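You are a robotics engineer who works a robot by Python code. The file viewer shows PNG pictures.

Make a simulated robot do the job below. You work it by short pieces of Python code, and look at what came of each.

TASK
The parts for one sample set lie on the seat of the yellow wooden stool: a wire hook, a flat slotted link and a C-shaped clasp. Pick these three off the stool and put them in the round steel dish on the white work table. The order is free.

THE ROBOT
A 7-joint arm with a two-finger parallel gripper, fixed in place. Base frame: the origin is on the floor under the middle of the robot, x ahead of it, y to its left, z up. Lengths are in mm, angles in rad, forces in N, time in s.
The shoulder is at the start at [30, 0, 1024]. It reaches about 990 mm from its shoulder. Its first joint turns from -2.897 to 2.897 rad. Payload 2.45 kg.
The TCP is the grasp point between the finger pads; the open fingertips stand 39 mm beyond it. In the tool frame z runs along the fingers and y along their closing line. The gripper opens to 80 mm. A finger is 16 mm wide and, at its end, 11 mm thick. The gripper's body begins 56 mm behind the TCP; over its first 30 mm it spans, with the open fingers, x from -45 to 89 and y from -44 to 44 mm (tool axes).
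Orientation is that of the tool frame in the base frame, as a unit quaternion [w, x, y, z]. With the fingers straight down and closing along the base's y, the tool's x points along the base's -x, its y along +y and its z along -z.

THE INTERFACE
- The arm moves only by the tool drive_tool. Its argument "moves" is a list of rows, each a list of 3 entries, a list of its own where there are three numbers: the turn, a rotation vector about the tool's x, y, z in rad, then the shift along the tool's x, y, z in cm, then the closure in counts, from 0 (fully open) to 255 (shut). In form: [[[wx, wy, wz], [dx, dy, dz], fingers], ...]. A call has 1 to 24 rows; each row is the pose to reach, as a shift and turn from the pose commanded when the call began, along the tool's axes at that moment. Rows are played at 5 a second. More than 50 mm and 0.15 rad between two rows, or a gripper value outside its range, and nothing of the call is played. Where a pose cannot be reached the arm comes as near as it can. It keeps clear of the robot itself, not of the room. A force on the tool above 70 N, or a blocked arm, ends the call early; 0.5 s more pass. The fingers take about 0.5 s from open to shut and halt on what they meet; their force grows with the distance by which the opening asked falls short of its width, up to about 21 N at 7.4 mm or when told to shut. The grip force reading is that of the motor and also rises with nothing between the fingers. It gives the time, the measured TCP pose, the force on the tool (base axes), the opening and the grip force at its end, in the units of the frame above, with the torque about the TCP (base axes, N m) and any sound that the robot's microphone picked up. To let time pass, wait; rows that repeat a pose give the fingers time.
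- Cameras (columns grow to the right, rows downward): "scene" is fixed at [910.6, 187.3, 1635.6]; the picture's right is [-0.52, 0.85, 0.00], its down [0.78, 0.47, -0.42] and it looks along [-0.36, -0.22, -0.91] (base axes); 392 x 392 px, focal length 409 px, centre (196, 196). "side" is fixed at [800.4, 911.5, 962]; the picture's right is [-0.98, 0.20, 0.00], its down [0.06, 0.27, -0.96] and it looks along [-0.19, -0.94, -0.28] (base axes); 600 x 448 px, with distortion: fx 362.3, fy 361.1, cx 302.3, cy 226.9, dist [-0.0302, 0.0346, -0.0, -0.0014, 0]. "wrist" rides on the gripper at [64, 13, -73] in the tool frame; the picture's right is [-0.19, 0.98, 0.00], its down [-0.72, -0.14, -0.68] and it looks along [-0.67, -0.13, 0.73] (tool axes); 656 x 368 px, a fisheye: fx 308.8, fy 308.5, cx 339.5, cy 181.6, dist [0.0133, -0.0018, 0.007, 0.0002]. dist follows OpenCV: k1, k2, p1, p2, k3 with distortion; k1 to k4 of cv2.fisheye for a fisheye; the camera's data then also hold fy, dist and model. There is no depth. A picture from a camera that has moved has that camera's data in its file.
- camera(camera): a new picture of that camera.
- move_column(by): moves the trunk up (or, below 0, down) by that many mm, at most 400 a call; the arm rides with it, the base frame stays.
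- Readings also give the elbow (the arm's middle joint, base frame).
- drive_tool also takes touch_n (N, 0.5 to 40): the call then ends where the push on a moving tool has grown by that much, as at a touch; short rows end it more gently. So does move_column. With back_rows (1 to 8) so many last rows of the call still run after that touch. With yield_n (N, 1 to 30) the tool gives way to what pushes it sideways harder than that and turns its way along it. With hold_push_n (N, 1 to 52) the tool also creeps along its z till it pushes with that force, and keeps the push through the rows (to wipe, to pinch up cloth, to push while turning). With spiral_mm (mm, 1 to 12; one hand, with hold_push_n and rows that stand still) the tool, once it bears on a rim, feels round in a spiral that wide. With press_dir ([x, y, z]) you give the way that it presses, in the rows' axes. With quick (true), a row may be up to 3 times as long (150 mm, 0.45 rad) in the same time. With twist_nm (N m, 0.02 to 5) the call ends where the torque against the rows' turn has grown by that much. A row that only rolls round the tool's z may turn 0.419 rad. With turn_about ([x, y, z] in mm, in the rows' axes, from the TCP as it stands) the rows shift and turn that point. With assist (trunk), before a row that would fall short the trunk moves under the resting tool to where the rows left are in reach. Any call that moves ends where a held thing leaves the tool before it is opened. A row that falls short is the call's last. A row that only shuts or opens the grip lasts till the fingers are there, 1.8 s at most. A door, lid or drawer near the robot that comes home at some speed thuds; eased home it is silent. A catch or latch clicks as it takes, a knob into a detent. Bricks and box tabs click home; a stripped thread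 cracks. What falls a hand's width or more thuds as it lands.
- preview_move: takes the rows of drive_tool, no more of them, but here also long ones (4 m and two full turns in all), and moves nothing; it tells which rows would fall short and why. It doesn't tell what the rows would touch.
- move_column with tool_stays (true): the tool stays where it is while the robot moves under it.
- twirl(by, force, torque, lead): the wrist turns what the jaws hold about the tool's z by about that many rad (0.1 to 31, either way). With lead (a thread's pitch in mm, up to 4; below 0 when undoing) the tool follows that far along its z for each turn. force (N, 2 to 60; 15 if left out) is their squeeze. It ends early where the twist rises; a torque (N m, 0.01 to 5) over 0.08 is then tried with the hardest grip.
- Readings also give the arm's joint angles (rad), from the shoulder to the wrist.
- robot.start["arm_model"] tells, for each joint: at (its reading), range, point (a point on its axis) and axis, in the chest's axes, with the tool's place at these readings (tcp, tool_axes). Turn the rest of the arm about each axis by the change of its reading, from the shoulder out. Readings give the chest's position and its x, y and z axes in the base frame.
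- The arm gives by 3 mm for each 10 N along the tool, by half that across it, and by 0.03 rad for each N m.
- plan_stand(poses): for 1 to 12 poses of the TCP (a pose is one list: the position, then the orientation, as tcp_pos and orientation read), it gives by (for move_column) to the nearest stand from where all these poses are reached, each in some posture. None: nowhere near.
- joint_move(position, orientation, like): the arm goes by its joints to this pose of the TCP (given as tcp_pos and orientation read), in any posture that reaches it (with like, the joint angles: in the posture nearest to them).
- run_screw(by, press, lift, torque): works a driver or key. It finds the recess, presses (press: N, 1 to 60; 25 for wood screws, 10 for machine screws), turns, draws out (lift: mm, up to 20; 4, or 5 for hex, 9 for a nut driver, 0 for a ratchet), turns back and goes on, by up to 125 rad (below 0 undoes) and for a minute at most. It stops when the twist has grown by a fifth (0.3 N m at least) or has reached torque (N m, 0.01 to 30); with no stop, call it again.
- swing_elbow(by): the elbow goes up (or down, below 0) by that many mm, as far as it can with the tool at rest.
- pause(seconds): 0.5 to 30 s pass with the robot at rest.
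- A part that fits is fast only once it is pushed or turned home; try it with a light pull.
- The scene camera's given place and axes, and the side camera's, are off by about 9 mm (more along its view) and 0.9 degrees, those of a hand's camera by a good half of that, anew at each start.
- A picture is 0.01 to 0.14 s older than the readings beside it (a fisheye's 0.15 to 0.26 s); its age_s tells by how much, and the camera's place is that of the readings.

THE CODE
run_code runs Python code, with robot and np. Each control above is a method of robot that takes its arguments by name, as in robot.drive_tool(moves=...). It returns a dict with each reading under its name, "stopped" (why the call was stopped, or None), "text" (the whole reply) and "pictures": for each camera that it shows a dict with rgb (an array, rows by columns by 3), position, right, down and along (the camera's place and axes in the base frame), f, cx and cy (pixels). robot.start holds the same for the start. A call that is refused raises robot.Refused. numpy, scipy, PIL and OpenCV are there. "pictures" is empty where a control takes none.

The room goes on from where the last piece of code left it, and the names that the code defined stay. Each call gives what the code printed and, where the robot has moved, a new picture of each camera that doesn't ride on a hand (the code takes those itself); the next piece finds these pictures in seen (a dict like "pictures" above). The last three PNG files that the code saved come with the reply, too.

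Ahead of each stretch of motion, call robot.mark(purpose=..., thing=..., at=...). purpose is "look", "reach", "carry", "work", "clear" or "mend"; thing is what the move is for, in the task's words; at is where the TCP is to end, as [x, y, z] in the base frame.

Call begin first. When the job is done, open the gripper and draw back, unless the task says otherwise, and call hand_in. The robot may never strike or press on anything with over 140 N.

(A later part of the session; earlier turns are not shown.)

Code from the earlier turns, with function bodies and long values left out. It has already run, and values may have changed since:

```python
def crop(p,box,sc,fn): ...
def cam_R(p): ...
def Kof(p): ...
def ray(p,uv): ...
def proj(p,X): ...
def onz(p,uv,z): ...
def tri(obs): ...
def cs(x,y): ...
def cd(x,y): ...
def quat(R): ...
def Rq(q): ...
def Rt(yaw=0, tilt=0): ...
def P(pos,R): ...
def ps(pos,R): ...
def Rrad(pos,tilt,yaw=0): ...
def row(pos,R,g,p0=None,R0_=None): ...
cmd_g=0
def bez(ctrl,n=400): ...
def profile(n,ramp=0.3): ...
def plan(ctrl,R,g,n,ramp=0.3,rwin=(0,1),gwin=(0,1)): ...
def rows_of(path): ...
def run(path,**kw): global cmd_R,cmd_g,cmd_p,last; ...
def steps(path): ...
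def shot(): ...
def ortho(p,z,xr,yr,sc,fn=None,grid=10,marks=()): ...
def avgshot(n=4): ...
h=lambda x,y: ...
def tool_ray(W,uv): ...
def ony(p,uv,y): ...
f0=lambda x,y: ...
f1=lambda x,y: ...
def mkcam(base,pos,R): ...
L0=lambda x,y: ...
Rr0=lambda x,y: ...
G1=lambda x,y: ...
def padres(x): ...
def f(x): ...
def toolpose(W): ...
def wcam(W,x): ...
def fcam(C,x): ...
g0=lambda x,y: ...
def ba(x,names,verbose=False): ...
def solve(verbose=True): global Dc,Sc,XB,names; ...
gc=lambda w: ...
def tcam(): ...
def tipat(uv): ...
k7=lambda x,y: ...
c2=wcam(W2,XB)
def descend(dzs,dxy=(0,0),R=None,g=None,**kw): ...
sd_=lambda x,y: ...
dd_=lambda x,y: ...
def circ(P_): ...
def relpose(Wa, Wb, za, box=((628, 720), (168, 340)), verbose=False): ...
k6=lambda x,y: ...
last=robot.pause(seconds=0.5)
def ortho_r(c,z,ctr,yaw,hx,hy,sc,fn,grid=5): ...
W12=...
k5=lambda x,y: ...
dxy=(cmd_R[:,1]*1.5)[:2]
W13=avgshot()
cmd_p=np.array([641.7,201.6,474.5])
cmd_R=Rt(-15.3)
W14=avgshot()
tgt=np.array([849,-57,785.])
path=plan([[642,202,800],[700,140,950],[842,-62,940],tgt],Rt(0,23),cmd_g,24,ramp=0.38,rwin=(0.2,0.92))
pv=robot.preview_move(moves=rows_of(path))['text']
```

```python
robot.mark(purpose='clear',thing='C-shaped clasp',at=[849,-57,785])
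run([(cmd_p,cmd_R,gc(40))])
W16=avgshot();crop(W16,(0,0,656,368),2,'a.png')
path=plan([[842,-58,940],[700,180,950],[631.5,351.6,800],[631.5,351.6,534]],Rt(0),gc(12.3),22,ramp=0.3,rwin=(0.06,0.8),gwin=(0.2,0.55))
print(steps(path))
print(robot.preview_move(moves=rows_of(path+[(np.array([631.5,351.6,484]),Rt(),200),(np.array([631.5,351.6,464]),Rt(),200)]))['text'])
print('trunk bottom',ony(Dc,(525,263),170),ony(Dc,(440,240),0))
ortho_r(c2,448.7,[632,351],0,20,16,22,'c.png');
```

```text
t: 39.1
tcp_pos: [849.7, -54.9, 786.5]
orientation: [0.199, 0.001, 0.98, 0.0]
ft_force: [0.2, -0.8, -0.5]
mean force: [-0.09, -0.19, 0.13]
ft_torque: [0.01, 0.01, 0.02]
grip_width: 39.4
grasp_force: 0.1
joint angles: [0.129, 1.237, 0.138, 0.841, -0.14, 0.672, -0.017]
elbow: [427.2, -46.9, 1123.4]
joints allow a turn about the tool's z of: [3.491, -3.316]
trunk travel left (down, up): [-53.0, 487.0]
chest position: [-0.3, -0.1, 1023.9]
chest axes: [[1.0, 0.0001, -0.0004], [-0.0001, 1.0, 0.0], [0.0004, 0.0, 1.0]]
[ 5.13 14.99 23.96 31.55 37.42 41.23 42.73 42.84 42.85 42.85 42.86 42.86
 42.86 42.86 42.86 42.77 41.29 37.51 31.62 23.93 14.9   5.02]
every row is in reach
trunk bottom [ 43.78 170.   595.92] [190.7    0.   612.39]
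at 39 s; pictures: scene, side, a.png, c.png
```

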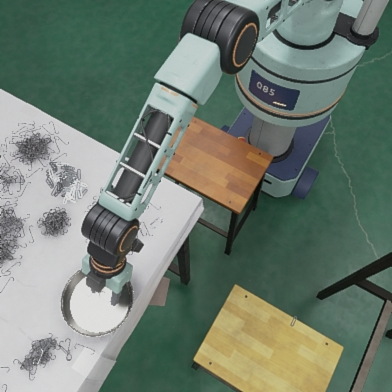

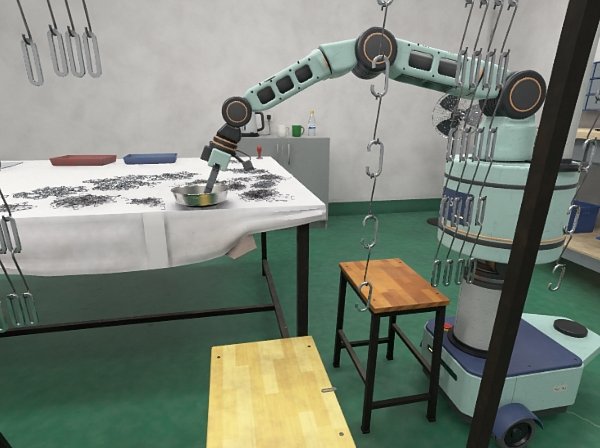

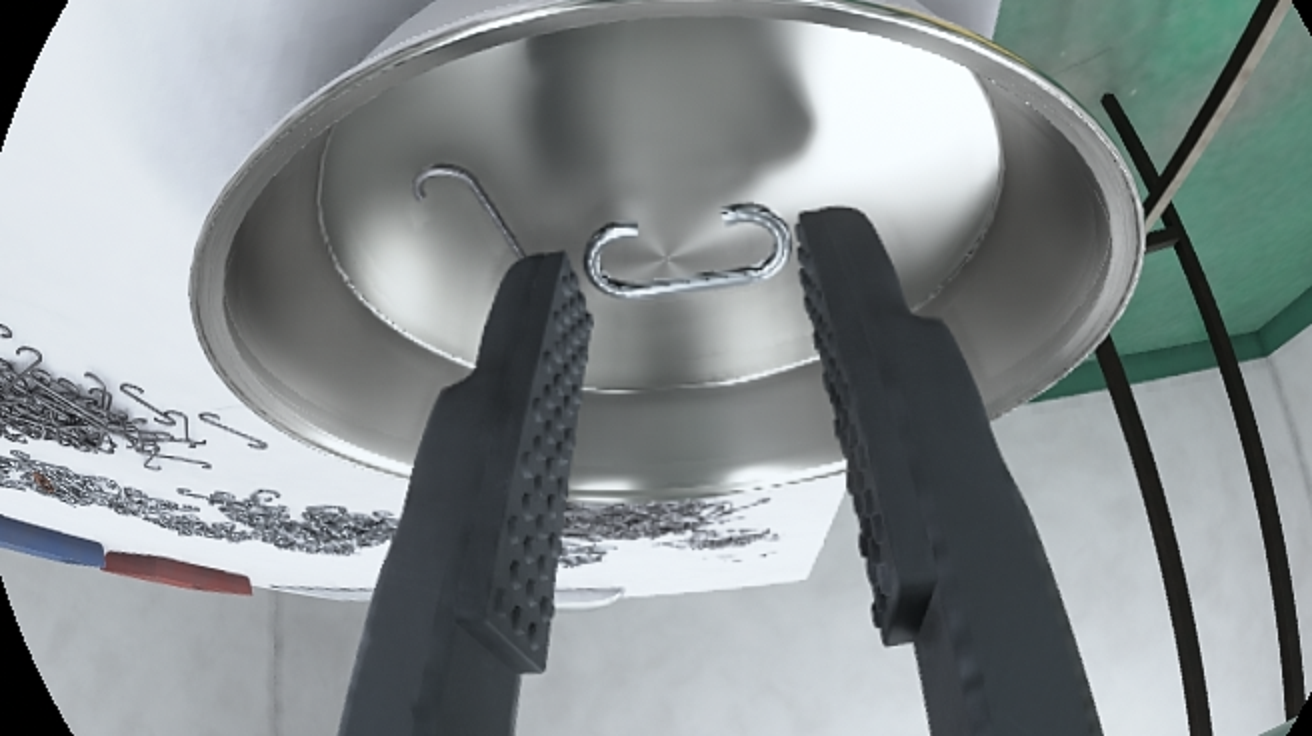

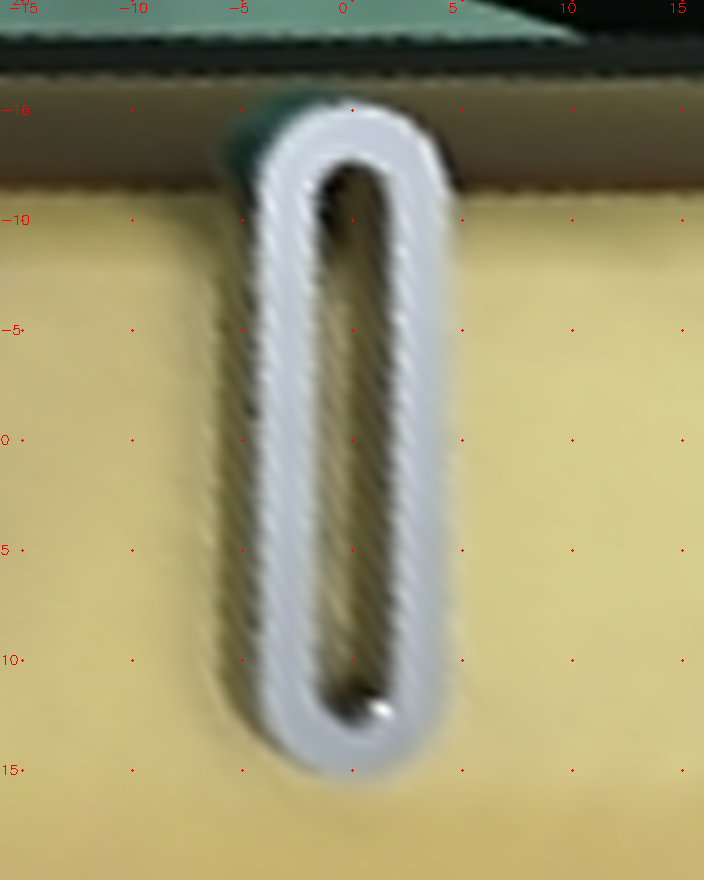

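```python
path=plan([[842,-58,940],[700,180,950],[631.5,351.6,800],[631.5,351.6,529]],Rt(0),gc(13),23,ramp=0.33,rwin=(0.06,0.8),gwin=(0.2,0.55))
print(steps(path))
if all(p[2]>810 for p,_,_ in path if -45<p[1]<100):
    robot.mark(purpose='reach',thing='flat slotted link',at=[631.5,351.6,467])
    run(path)
    if not last['stopped']:
        last=robot.move_column(by=-48);print(last['text']);cmd_p=cmd_p+[0,0,-48]
    W17=avgshot();t,R=toolpose(W17);c=wcam(W17,XB);yaw=np.degrees(np.arctan2(-R[0,1],R[1,1]));print(t,yaw)
    crop(W17,(0,0,656,368),2,'a.png');crop(W17,(260,40,440,190),7,'b.png');ortho_r(c,450.5,t,yaw,20,16,22,'c.png');
```

```text
[ 4.43 12.98 20.95 28.   33.88 38.37 41.22 42.32 42.4  42.4  42.41 42.41
 42.41 42.41 42.41 42.35 41.25 38.42 33.95 28.03 20.91 12.89  4.33]
t: 44.2
tcp_pos: [631.1, 353.0, 530.2]
orientation: [0.001, 0.002, 1.0, -0.001]
ft_force: [1.1, 0.2, -0.7]
ft_torque: [0.0, -0.01, -0.04]
grip_width: 11.7
grasp_force: 0.0
joint angles: [-0.501, 1.6, 0.08, 0.759, -0.119, 0.784, 0.586]
elbow: [382.4, 197.4, 972.3]
joints allow a turn about the tool's z of: [2.793, -3.84]
trunk travel left (down, up): [-53.0, 487.0]
chest position: [0.1, 1.1, 1023.8]
chest axes: [[1.0, 0.0001, -0.0004], [-0.0001, 1.0, -0.0002], [0.0004, 0.0002, 1.0]]
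t: 45.3
tcp_pos: [631.3, 352.6, 482.8]
orientation: [0.002, 0.002, 1.0, -0.001]
ft_force: [-0.2, -0.8, 0.2]
ft_torque: [0.03, -0.03, -0.03]
grip_width: 11.7
grasp_force: 0.0
joint angles: [-0.492, 1.609, 0.103, 0.75, -0.15, 0.785, 0.599]
elbow: [382.1, 190.6, 923.6]
trunk travel left (down, up): [-5.0, 535.0]
chest position: [-0.6, 0.6, 978.5]
chest axes: [[1.0, 0.0001, -0.0003], [-0.0001, 1.0, -0.0001], [0.0003, 0.0001, 1.0]]
[632.17 351.71 482.3 ] -0.13969957626058394
at 45 s; pictures: scene, side, a.png, b.png, c.png
```

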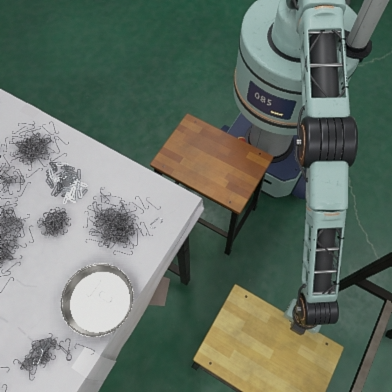

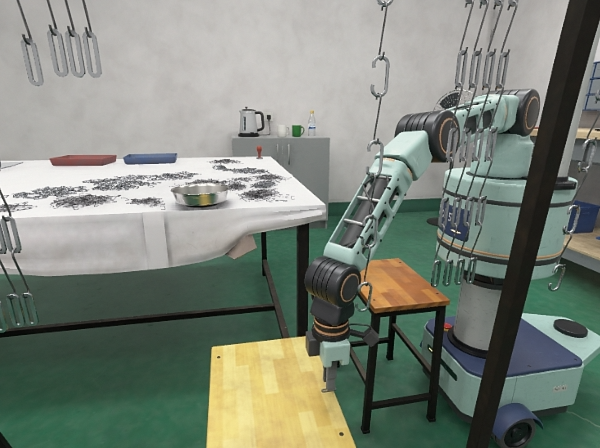

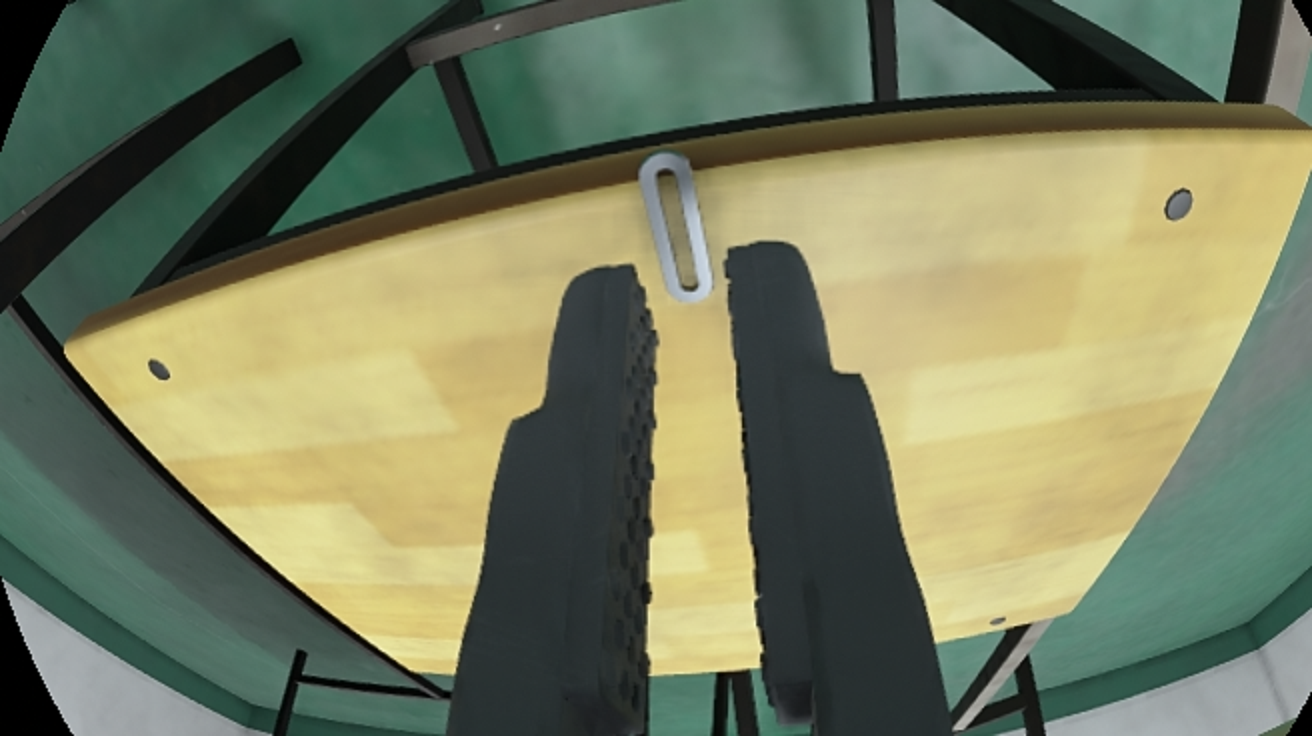

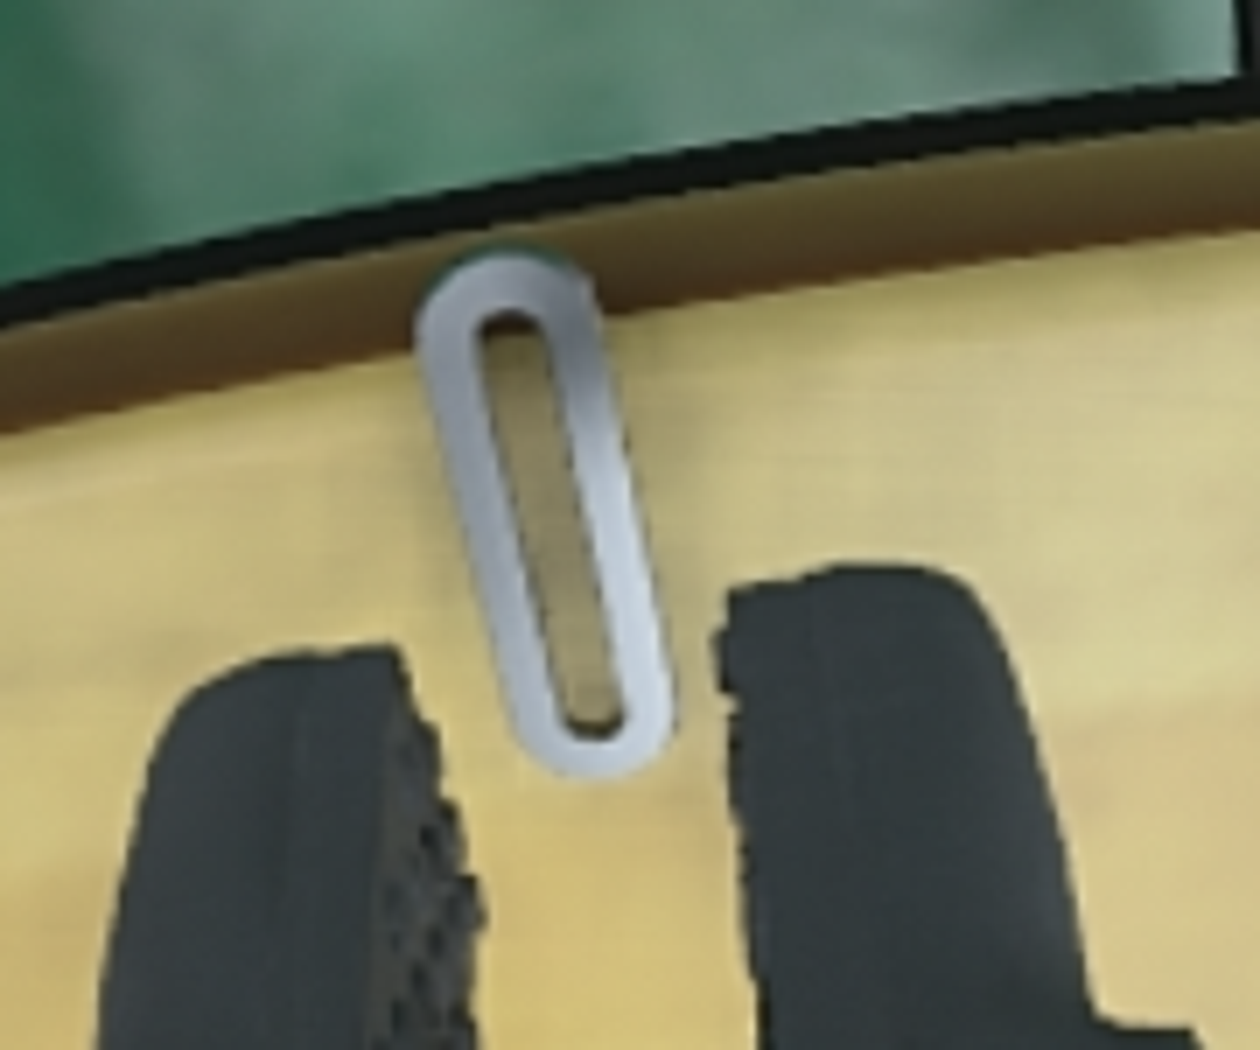

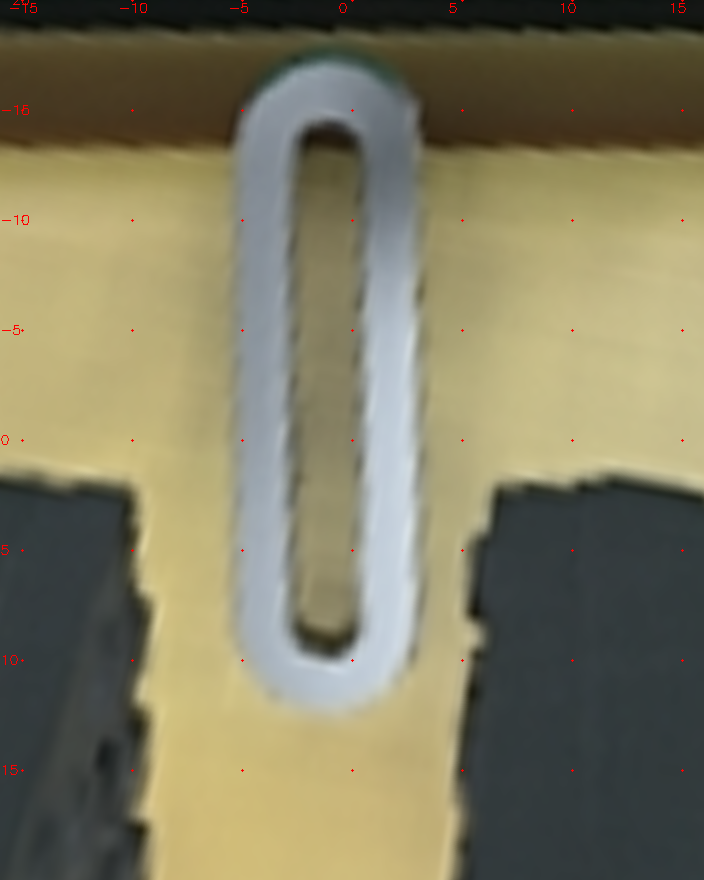

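```python
print('tips',tipat(k7(396,646)),tipat(k7(729,592)))
for z in (446,448,450): print(z,np.linalg.norm(onz(c,h(159,369),z)-onz(c,h(1178.5,204),z)),onz(c,k7(556,545),z+1.5)-t)
descend([3,7.5,11,13,14.3,15.3,16.2,17,17.8,18.6],dxy=(-0.3,-1.15),touch_n=3)
W18=avgshot();print(toolpose(W18)[0]);crop(W18,(260,40,440,190),7,'b.png')
```

```text
tips [ 6.95 -6.92 17.66] [ 6.95  6.96 17.65]
446 248.44552932832457 [ -0.16  -1.51 -34.8 ]
448 243.09493943403288 [ -1.35  -1.27 -32.8 ]
450 237.74434953974122 [ -2.55  -1.04 -30.8 ]
t: 47.6
tcp_pos: [630.7, 352.2, 467.5]
orientation: [0.001, 0.002, 1.0, -0.001]
ft_force: [0.0, -1.5, 1.0]
ft_torque: [0.02, 0.06, -0.02]
grip_width: 11.2
grasp_force: 0.1
joint angles: [-0.494, 1.658, 0.103, 0.689, -0.147, 0.798, 0.592]
elbow: [382.9, 193.6, 903.0]
joints allow a turn about the tool's z of: [2.618, -3.84]
trunk travel left (down, up): [-8.0, 532.0]
chest position: [-0.7, 0.6, 978.5]
chest axes: [[1.0, 0.0001, -0.0002], [-0.0001, 1.0, -0.0001], [0.0002, 0.0001, 1.0]]
stopped in row 9: the force on the tool changed by as much as was asked; the commanded pose now lies on the row's line, as far along as the tool got
[631.37 351.67 467.42]
at 48 s; pictures: scene, side, b.png
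```

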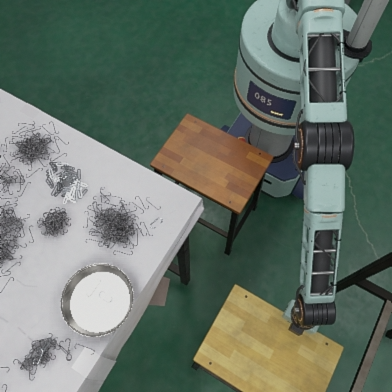

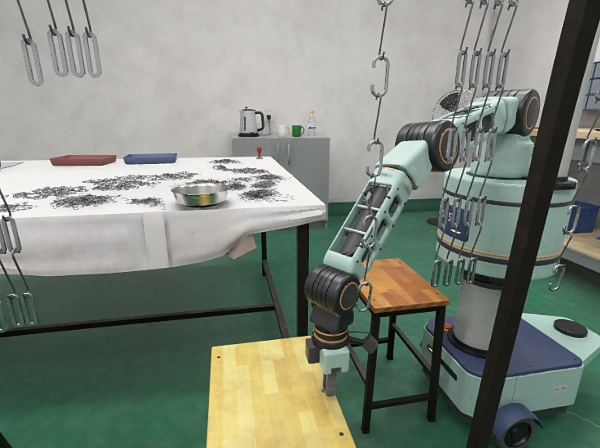

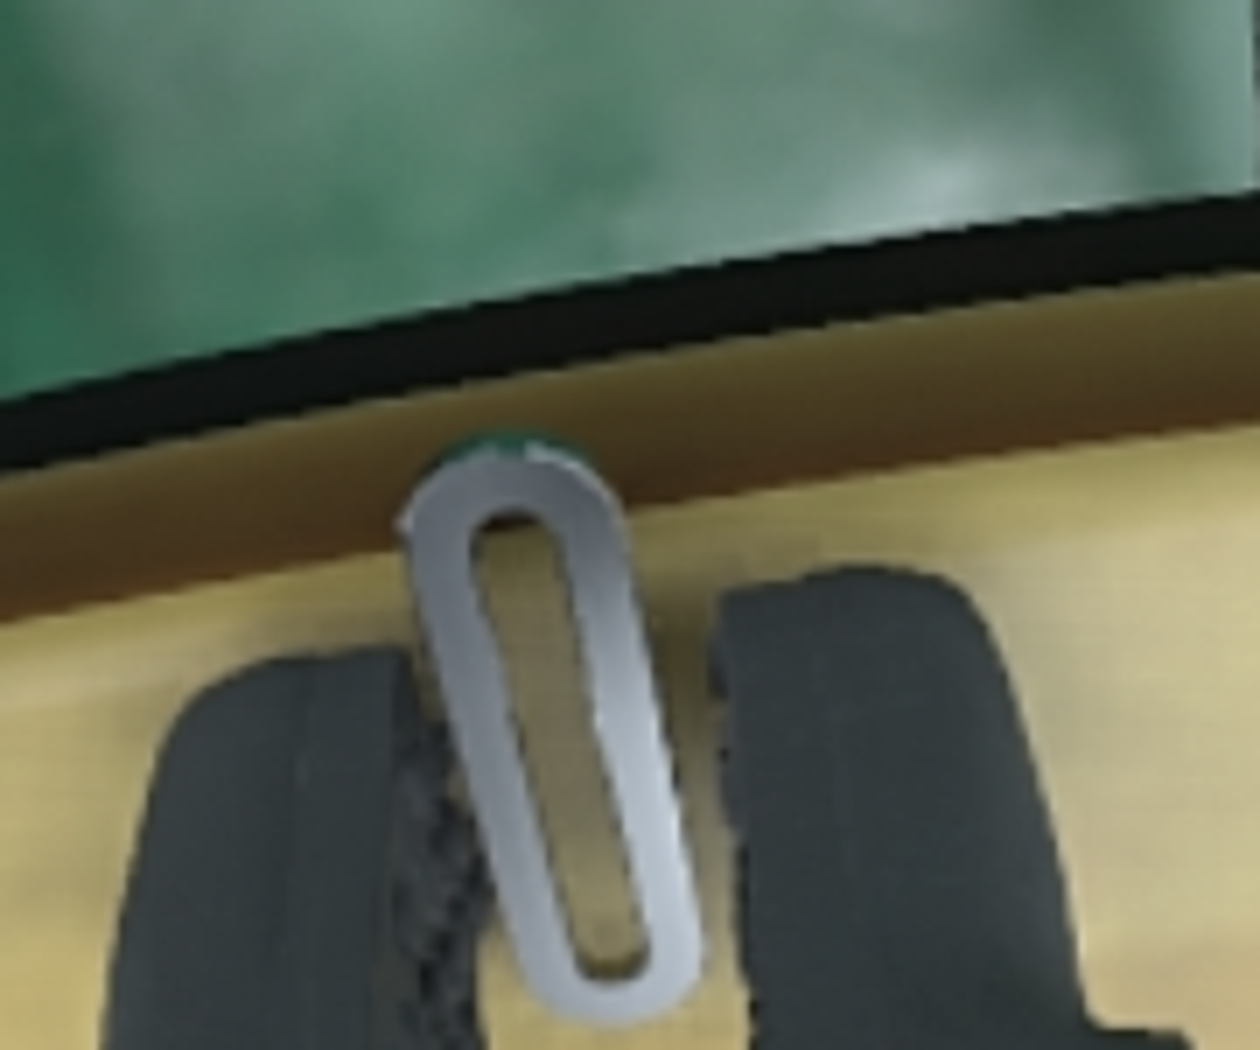

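```python
cmd_p=np.array([631.2,350.5,466.5]);cmd_R=Rt(0)
run([(cmd_p+[0,0,-dz],cmd_R,gc(w)) for dz,w in [(1.0,9.6),(1.4,9.6),(1.7,9.6),(1.7,5.3),(1.7,5.3)]])
W19=avgshot();print(toolpose(W19)[0]);crop(W19,(260,40,440,190),7,'b.png')
```

```text
t: 48.7
tcp_pos: [632.6, 351.2, 467.6]
orientation: [0.001, 0.001, 1.0, -0.001]
ft_force: [-1.3, 0.1, 2.7]
mean force: [-0.4, -0.73, 3.59]
ft_torque: [-0.01, 0.02, 0.0]
grip_width: 8.5
grasp_force: 6.5
joint angles: [-0.492, 1.662, 0.105, 0.682, -0.147, 0.803, 0.588]
elbow: [380.4, 191.2, 902.2]
joints allow a turn about the tool's z of: [2.618, -3.84]
trunk travel left (down, up): [-8.0, 532.0]
chest position: [-0.8, 0.5, 978.6]
chest axes: [[1.0, 0.0001, -0.0001], [-0.0001, 1.0, 0.0], [0.0001, 0.0, 1.0]]
[631.8  351.37 466.84]
at 49 s; pictures: scene, side, b.png
```

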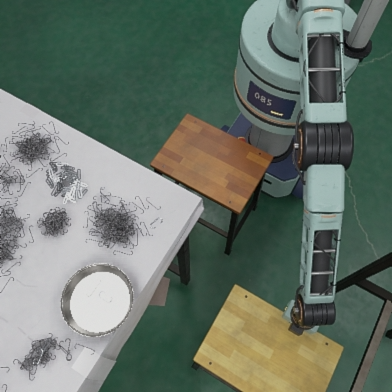

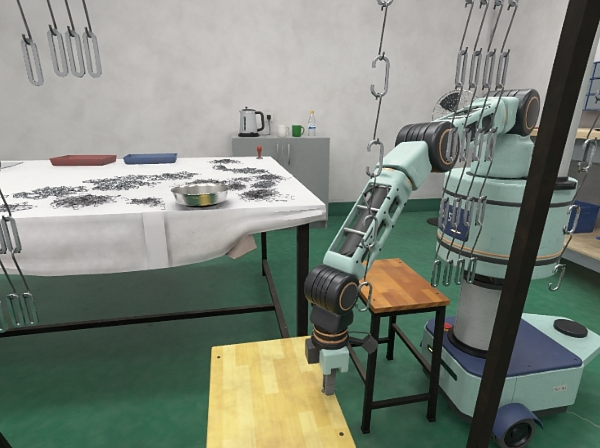

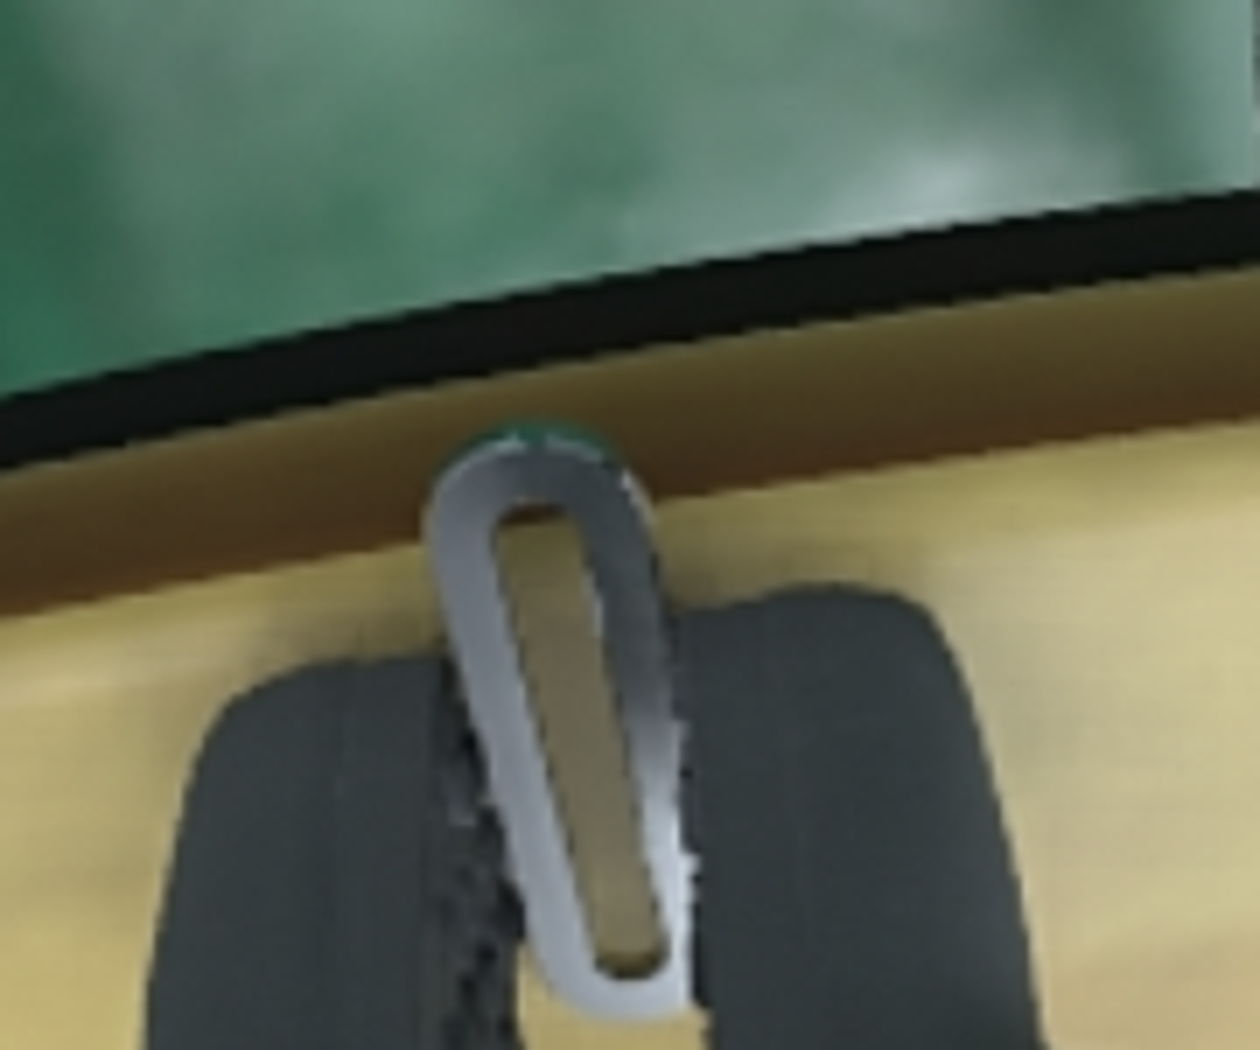

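```python
tgt=np.array([849,-33,779.])
path=plan([[632,351,800],[690,200,960],[845,-50,950],tgt],Rt(0,23),cmd_g,24,ramp=0.38,rwin=(0.2,0.92))
print(steps(path));print(np.array([p for p,_,_ in path]).round().tolist())
pv=robot.preview_move(moves=rows_of(path))['text'];print(pv)
if 'every row' in pv and steps(path).max()<50 and all(p[2]>820 for p,_,_ in path if -30<p[1]<100):
    robot.mark(purpose='carry',thing='flat slotted link',at=tgt.tolist())
    run(path);W20=avgshot();crop(W20,(0,0,656,368),2,'a.png')
```

```text
[ 3.99 11.76 19.18 26.04 32.12 37.25 41.28 44.08 45.58 45.88 45.88 45.87
 45.87 45.86 45.85 45.52 43.98 41.13 37.05 31.91 25.88 19.07 11.67  3.9 ]
[[631.0, 350.0, 469.0], [631.0, 350.0, 481.0], [632.0, 350.0, 500.0], [632.0, 349.0, 526.0], [633.0, 346.0, 558.0], [636.0, 341.0, 595.0], [639.0, 333.0, 635.0], [644.0, 321.0, 677.0], [652.0, 306.0, 719.0], [661.0, 286.0, 759.0], [673.0, 261.0, 796.0], [687.0, 233.0, 829.0], [704.0, 200.0, 857.0], [724.0, 164.0, 878.0], [745.0, 126.0, 892.0], [767.0, 87.0, 898.0], [790.0, 49.0, 895.0], [811.0, 16.0, 883.0], [828.0, -9.0, 863.0], [839.0, -25.0, 838.0], [846.0, -32.0, 813.0], [848.0, -34.0, 795.0], [849.0, -33.0, 783.0], [849.0, -33.0, 779.0]]
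every row is in reach
t: 54.0
tcp_pos: [848.0, -30.7, 779.9]
orientation: [0.199, -0.001, 0.98, 0.0]
ft_force: [0.2, -0.6, -0.1]
ft_torque: [0.01, 0.01, 0.01]
grip_width: 8.5
grasp_force: 7.5
joint angles: [0.091, 1.168, 0.119, 0.878, -0.127, 0.702, 0.014]
elbow: [417.2, -32.9, 1101.8]
joints allow a turn about the tool's z of: [3.316, -3.316]
trunk travel left (down, up): [-8.0, 532.0]
chest position: [-0.5, 0.5, 978.6]
chest axes: [[1.0, 0.0, -0.0004], [0.0, 1.0, 0.0], [0.0004, 0.0, 1.0]]
at 54 s; pictures: scene, side, a.png
```

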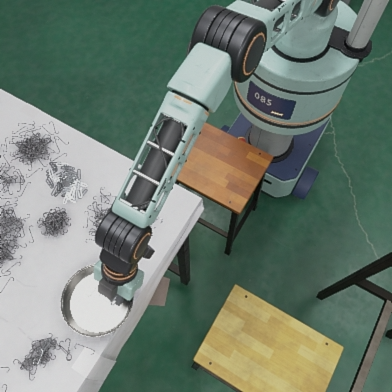

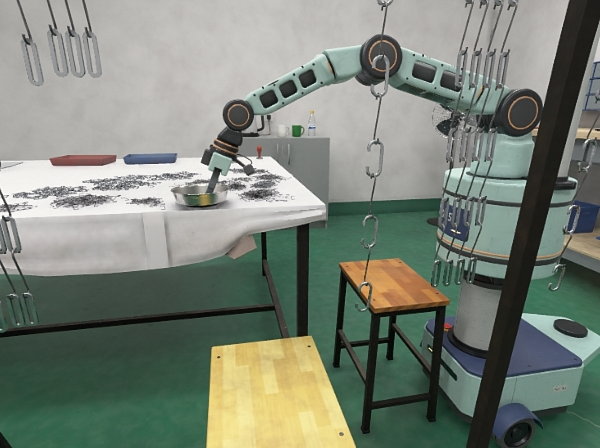

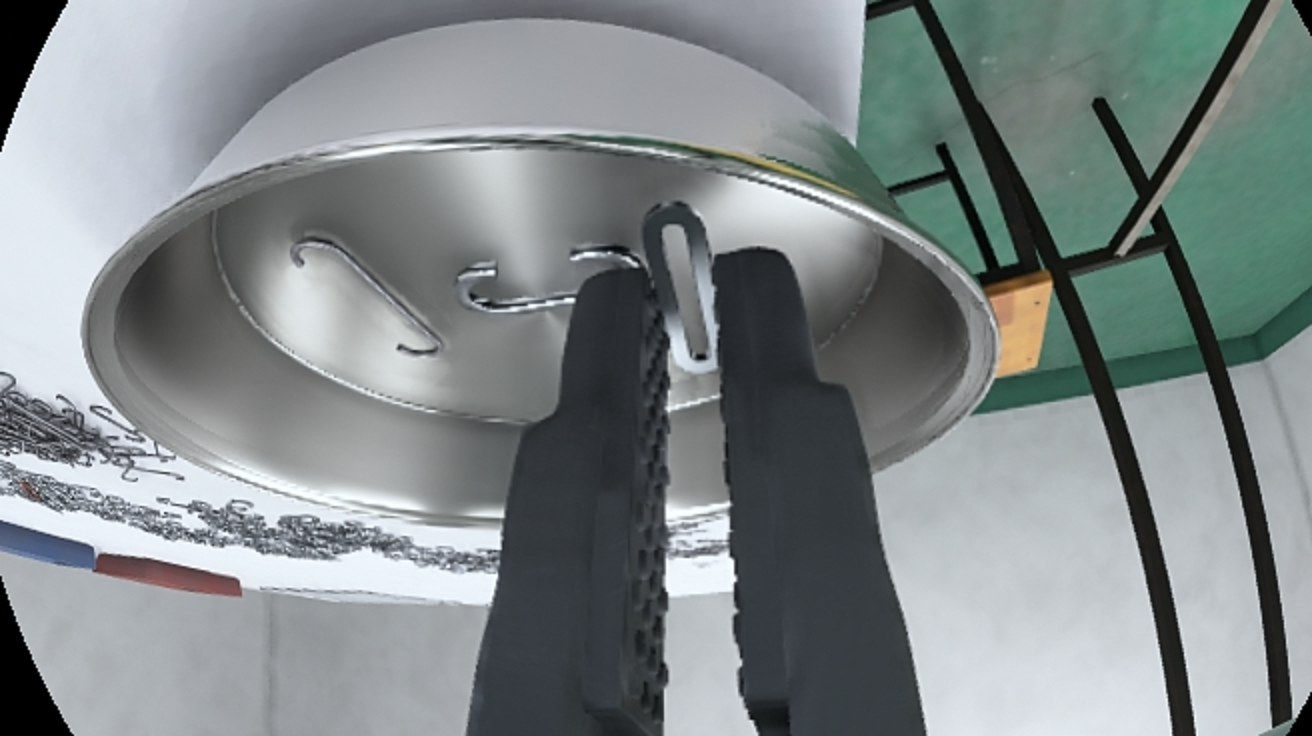

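```python
robot.mark(purpose='clear',thing='flat slotted link',at=[785,-50,905])
run([(cmd_p,cmd_R,gc(15))])
path=plan([[842,-36,860],[785,-50,905]],Rt(0,10),0,9,ramp=0.45,rwin=(0.15,1),gwin=(0.35,1))
print(steps(path));pv=robot.preview_move(moves=rows_of(path))['text'];print(pv)
if 'every row' in pv and last['grip_width']>12:
    run(path)
W21=avgshot();crop(W21,(0,0,656,368),2,'a.png')
ortho(wcam(W21,XB),752,(790,960),(-147,23),6,'c.png',grid=20);
```

```text
t: 54.8
tcp_pos: [848.2, -30.5, 780.2]
orientation: [0.199, -0.001, 0.98, 0.0]
ft_force: [-0.3, 1.3, 0.0]
mean force: [0.14, -0.34, -0.29]
ft_torque: [0.03, 0.03, 0.01]
grip_width: 14.9
grasp_force: 0.1
joint angles: [0.091, 1.169, 0.119, 0.874, -0.127, 0.703, 0.014]
elbow: [419.4, -32.6, 1104.6]
joints allow a turn about the tool's z of: [3.316, -3.316]
trunk travel left (down, up): [-8.0, 532.0]
chest position: [-0.6, 0.5, 978.5]
chest axes: [[1.0, 0.0001, -0.0004], [-0.0001, 1.0, 0.0], [0.0004, 0.0, 1.0]]
[ 4.66 13.25 19.86 23.52 24.21 23.5  19.83 13.21  4.62]
every row is in reach
t: 57.2
tcp_pos: [784.8, -49.8, 906.9]
orientation: [0.088, 0.0, 0.996, -0.002]
ft_force: [0.1, -0.6, -0.2]
ft_torque: [0.04, 0.0, 0.0]
grip_width: 79.9
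grasp_force: 0.0
joint angles: [0.138, 0.949, 0.161, 0.935, -0.14, 1.089, -0.003]
elbow: [380.3, -42.0, 1182.2]
joints allow a turn about the tool's z of: [3.316, -3.316]
trunk travel left (down, up): [-8.0, 532.0]
chest position: [-0.6, 0.5, 978.2]
chest axes: [[1.0, 0.0001, -0.0004], [-0.0001, 1.0, 0.0], [0.0004, 0.0, 1.0]]
at 57 s; pictures: scene, side, a.png, c.png
```

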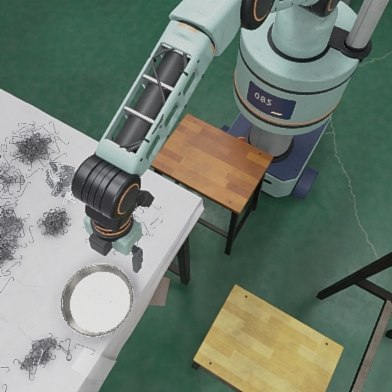

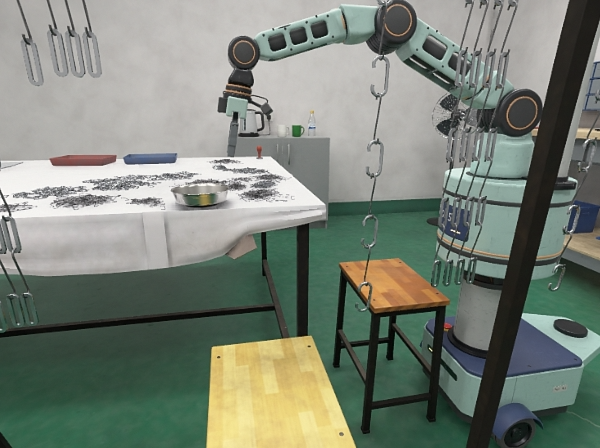

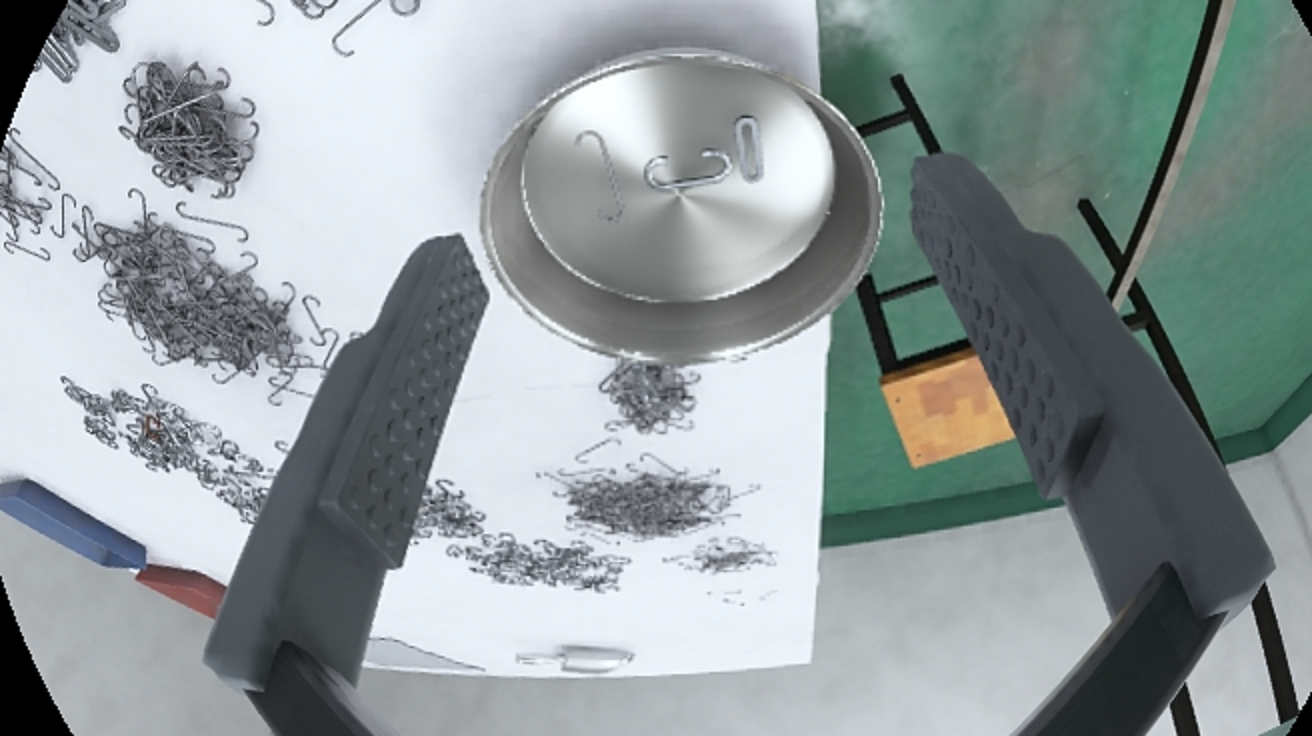

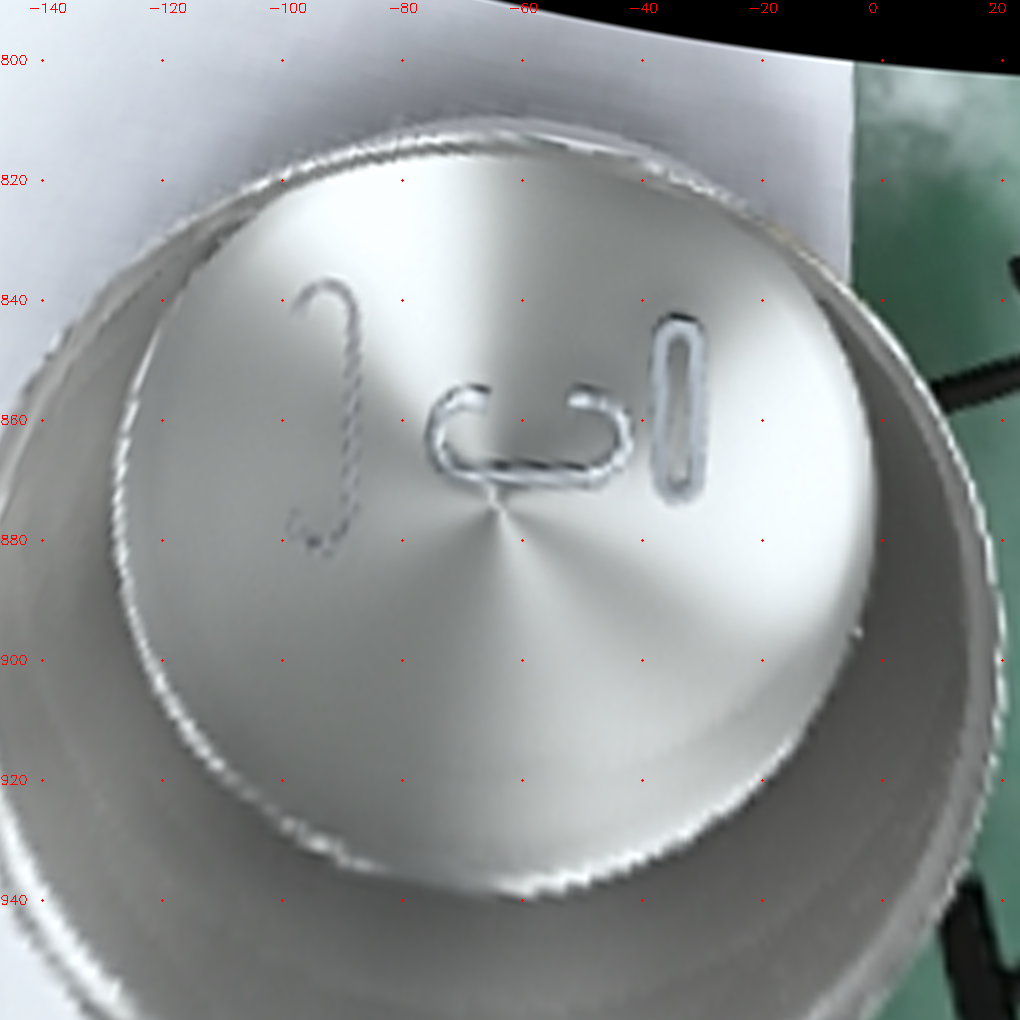

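Request:
hand_in()

```text
Handed in.
```

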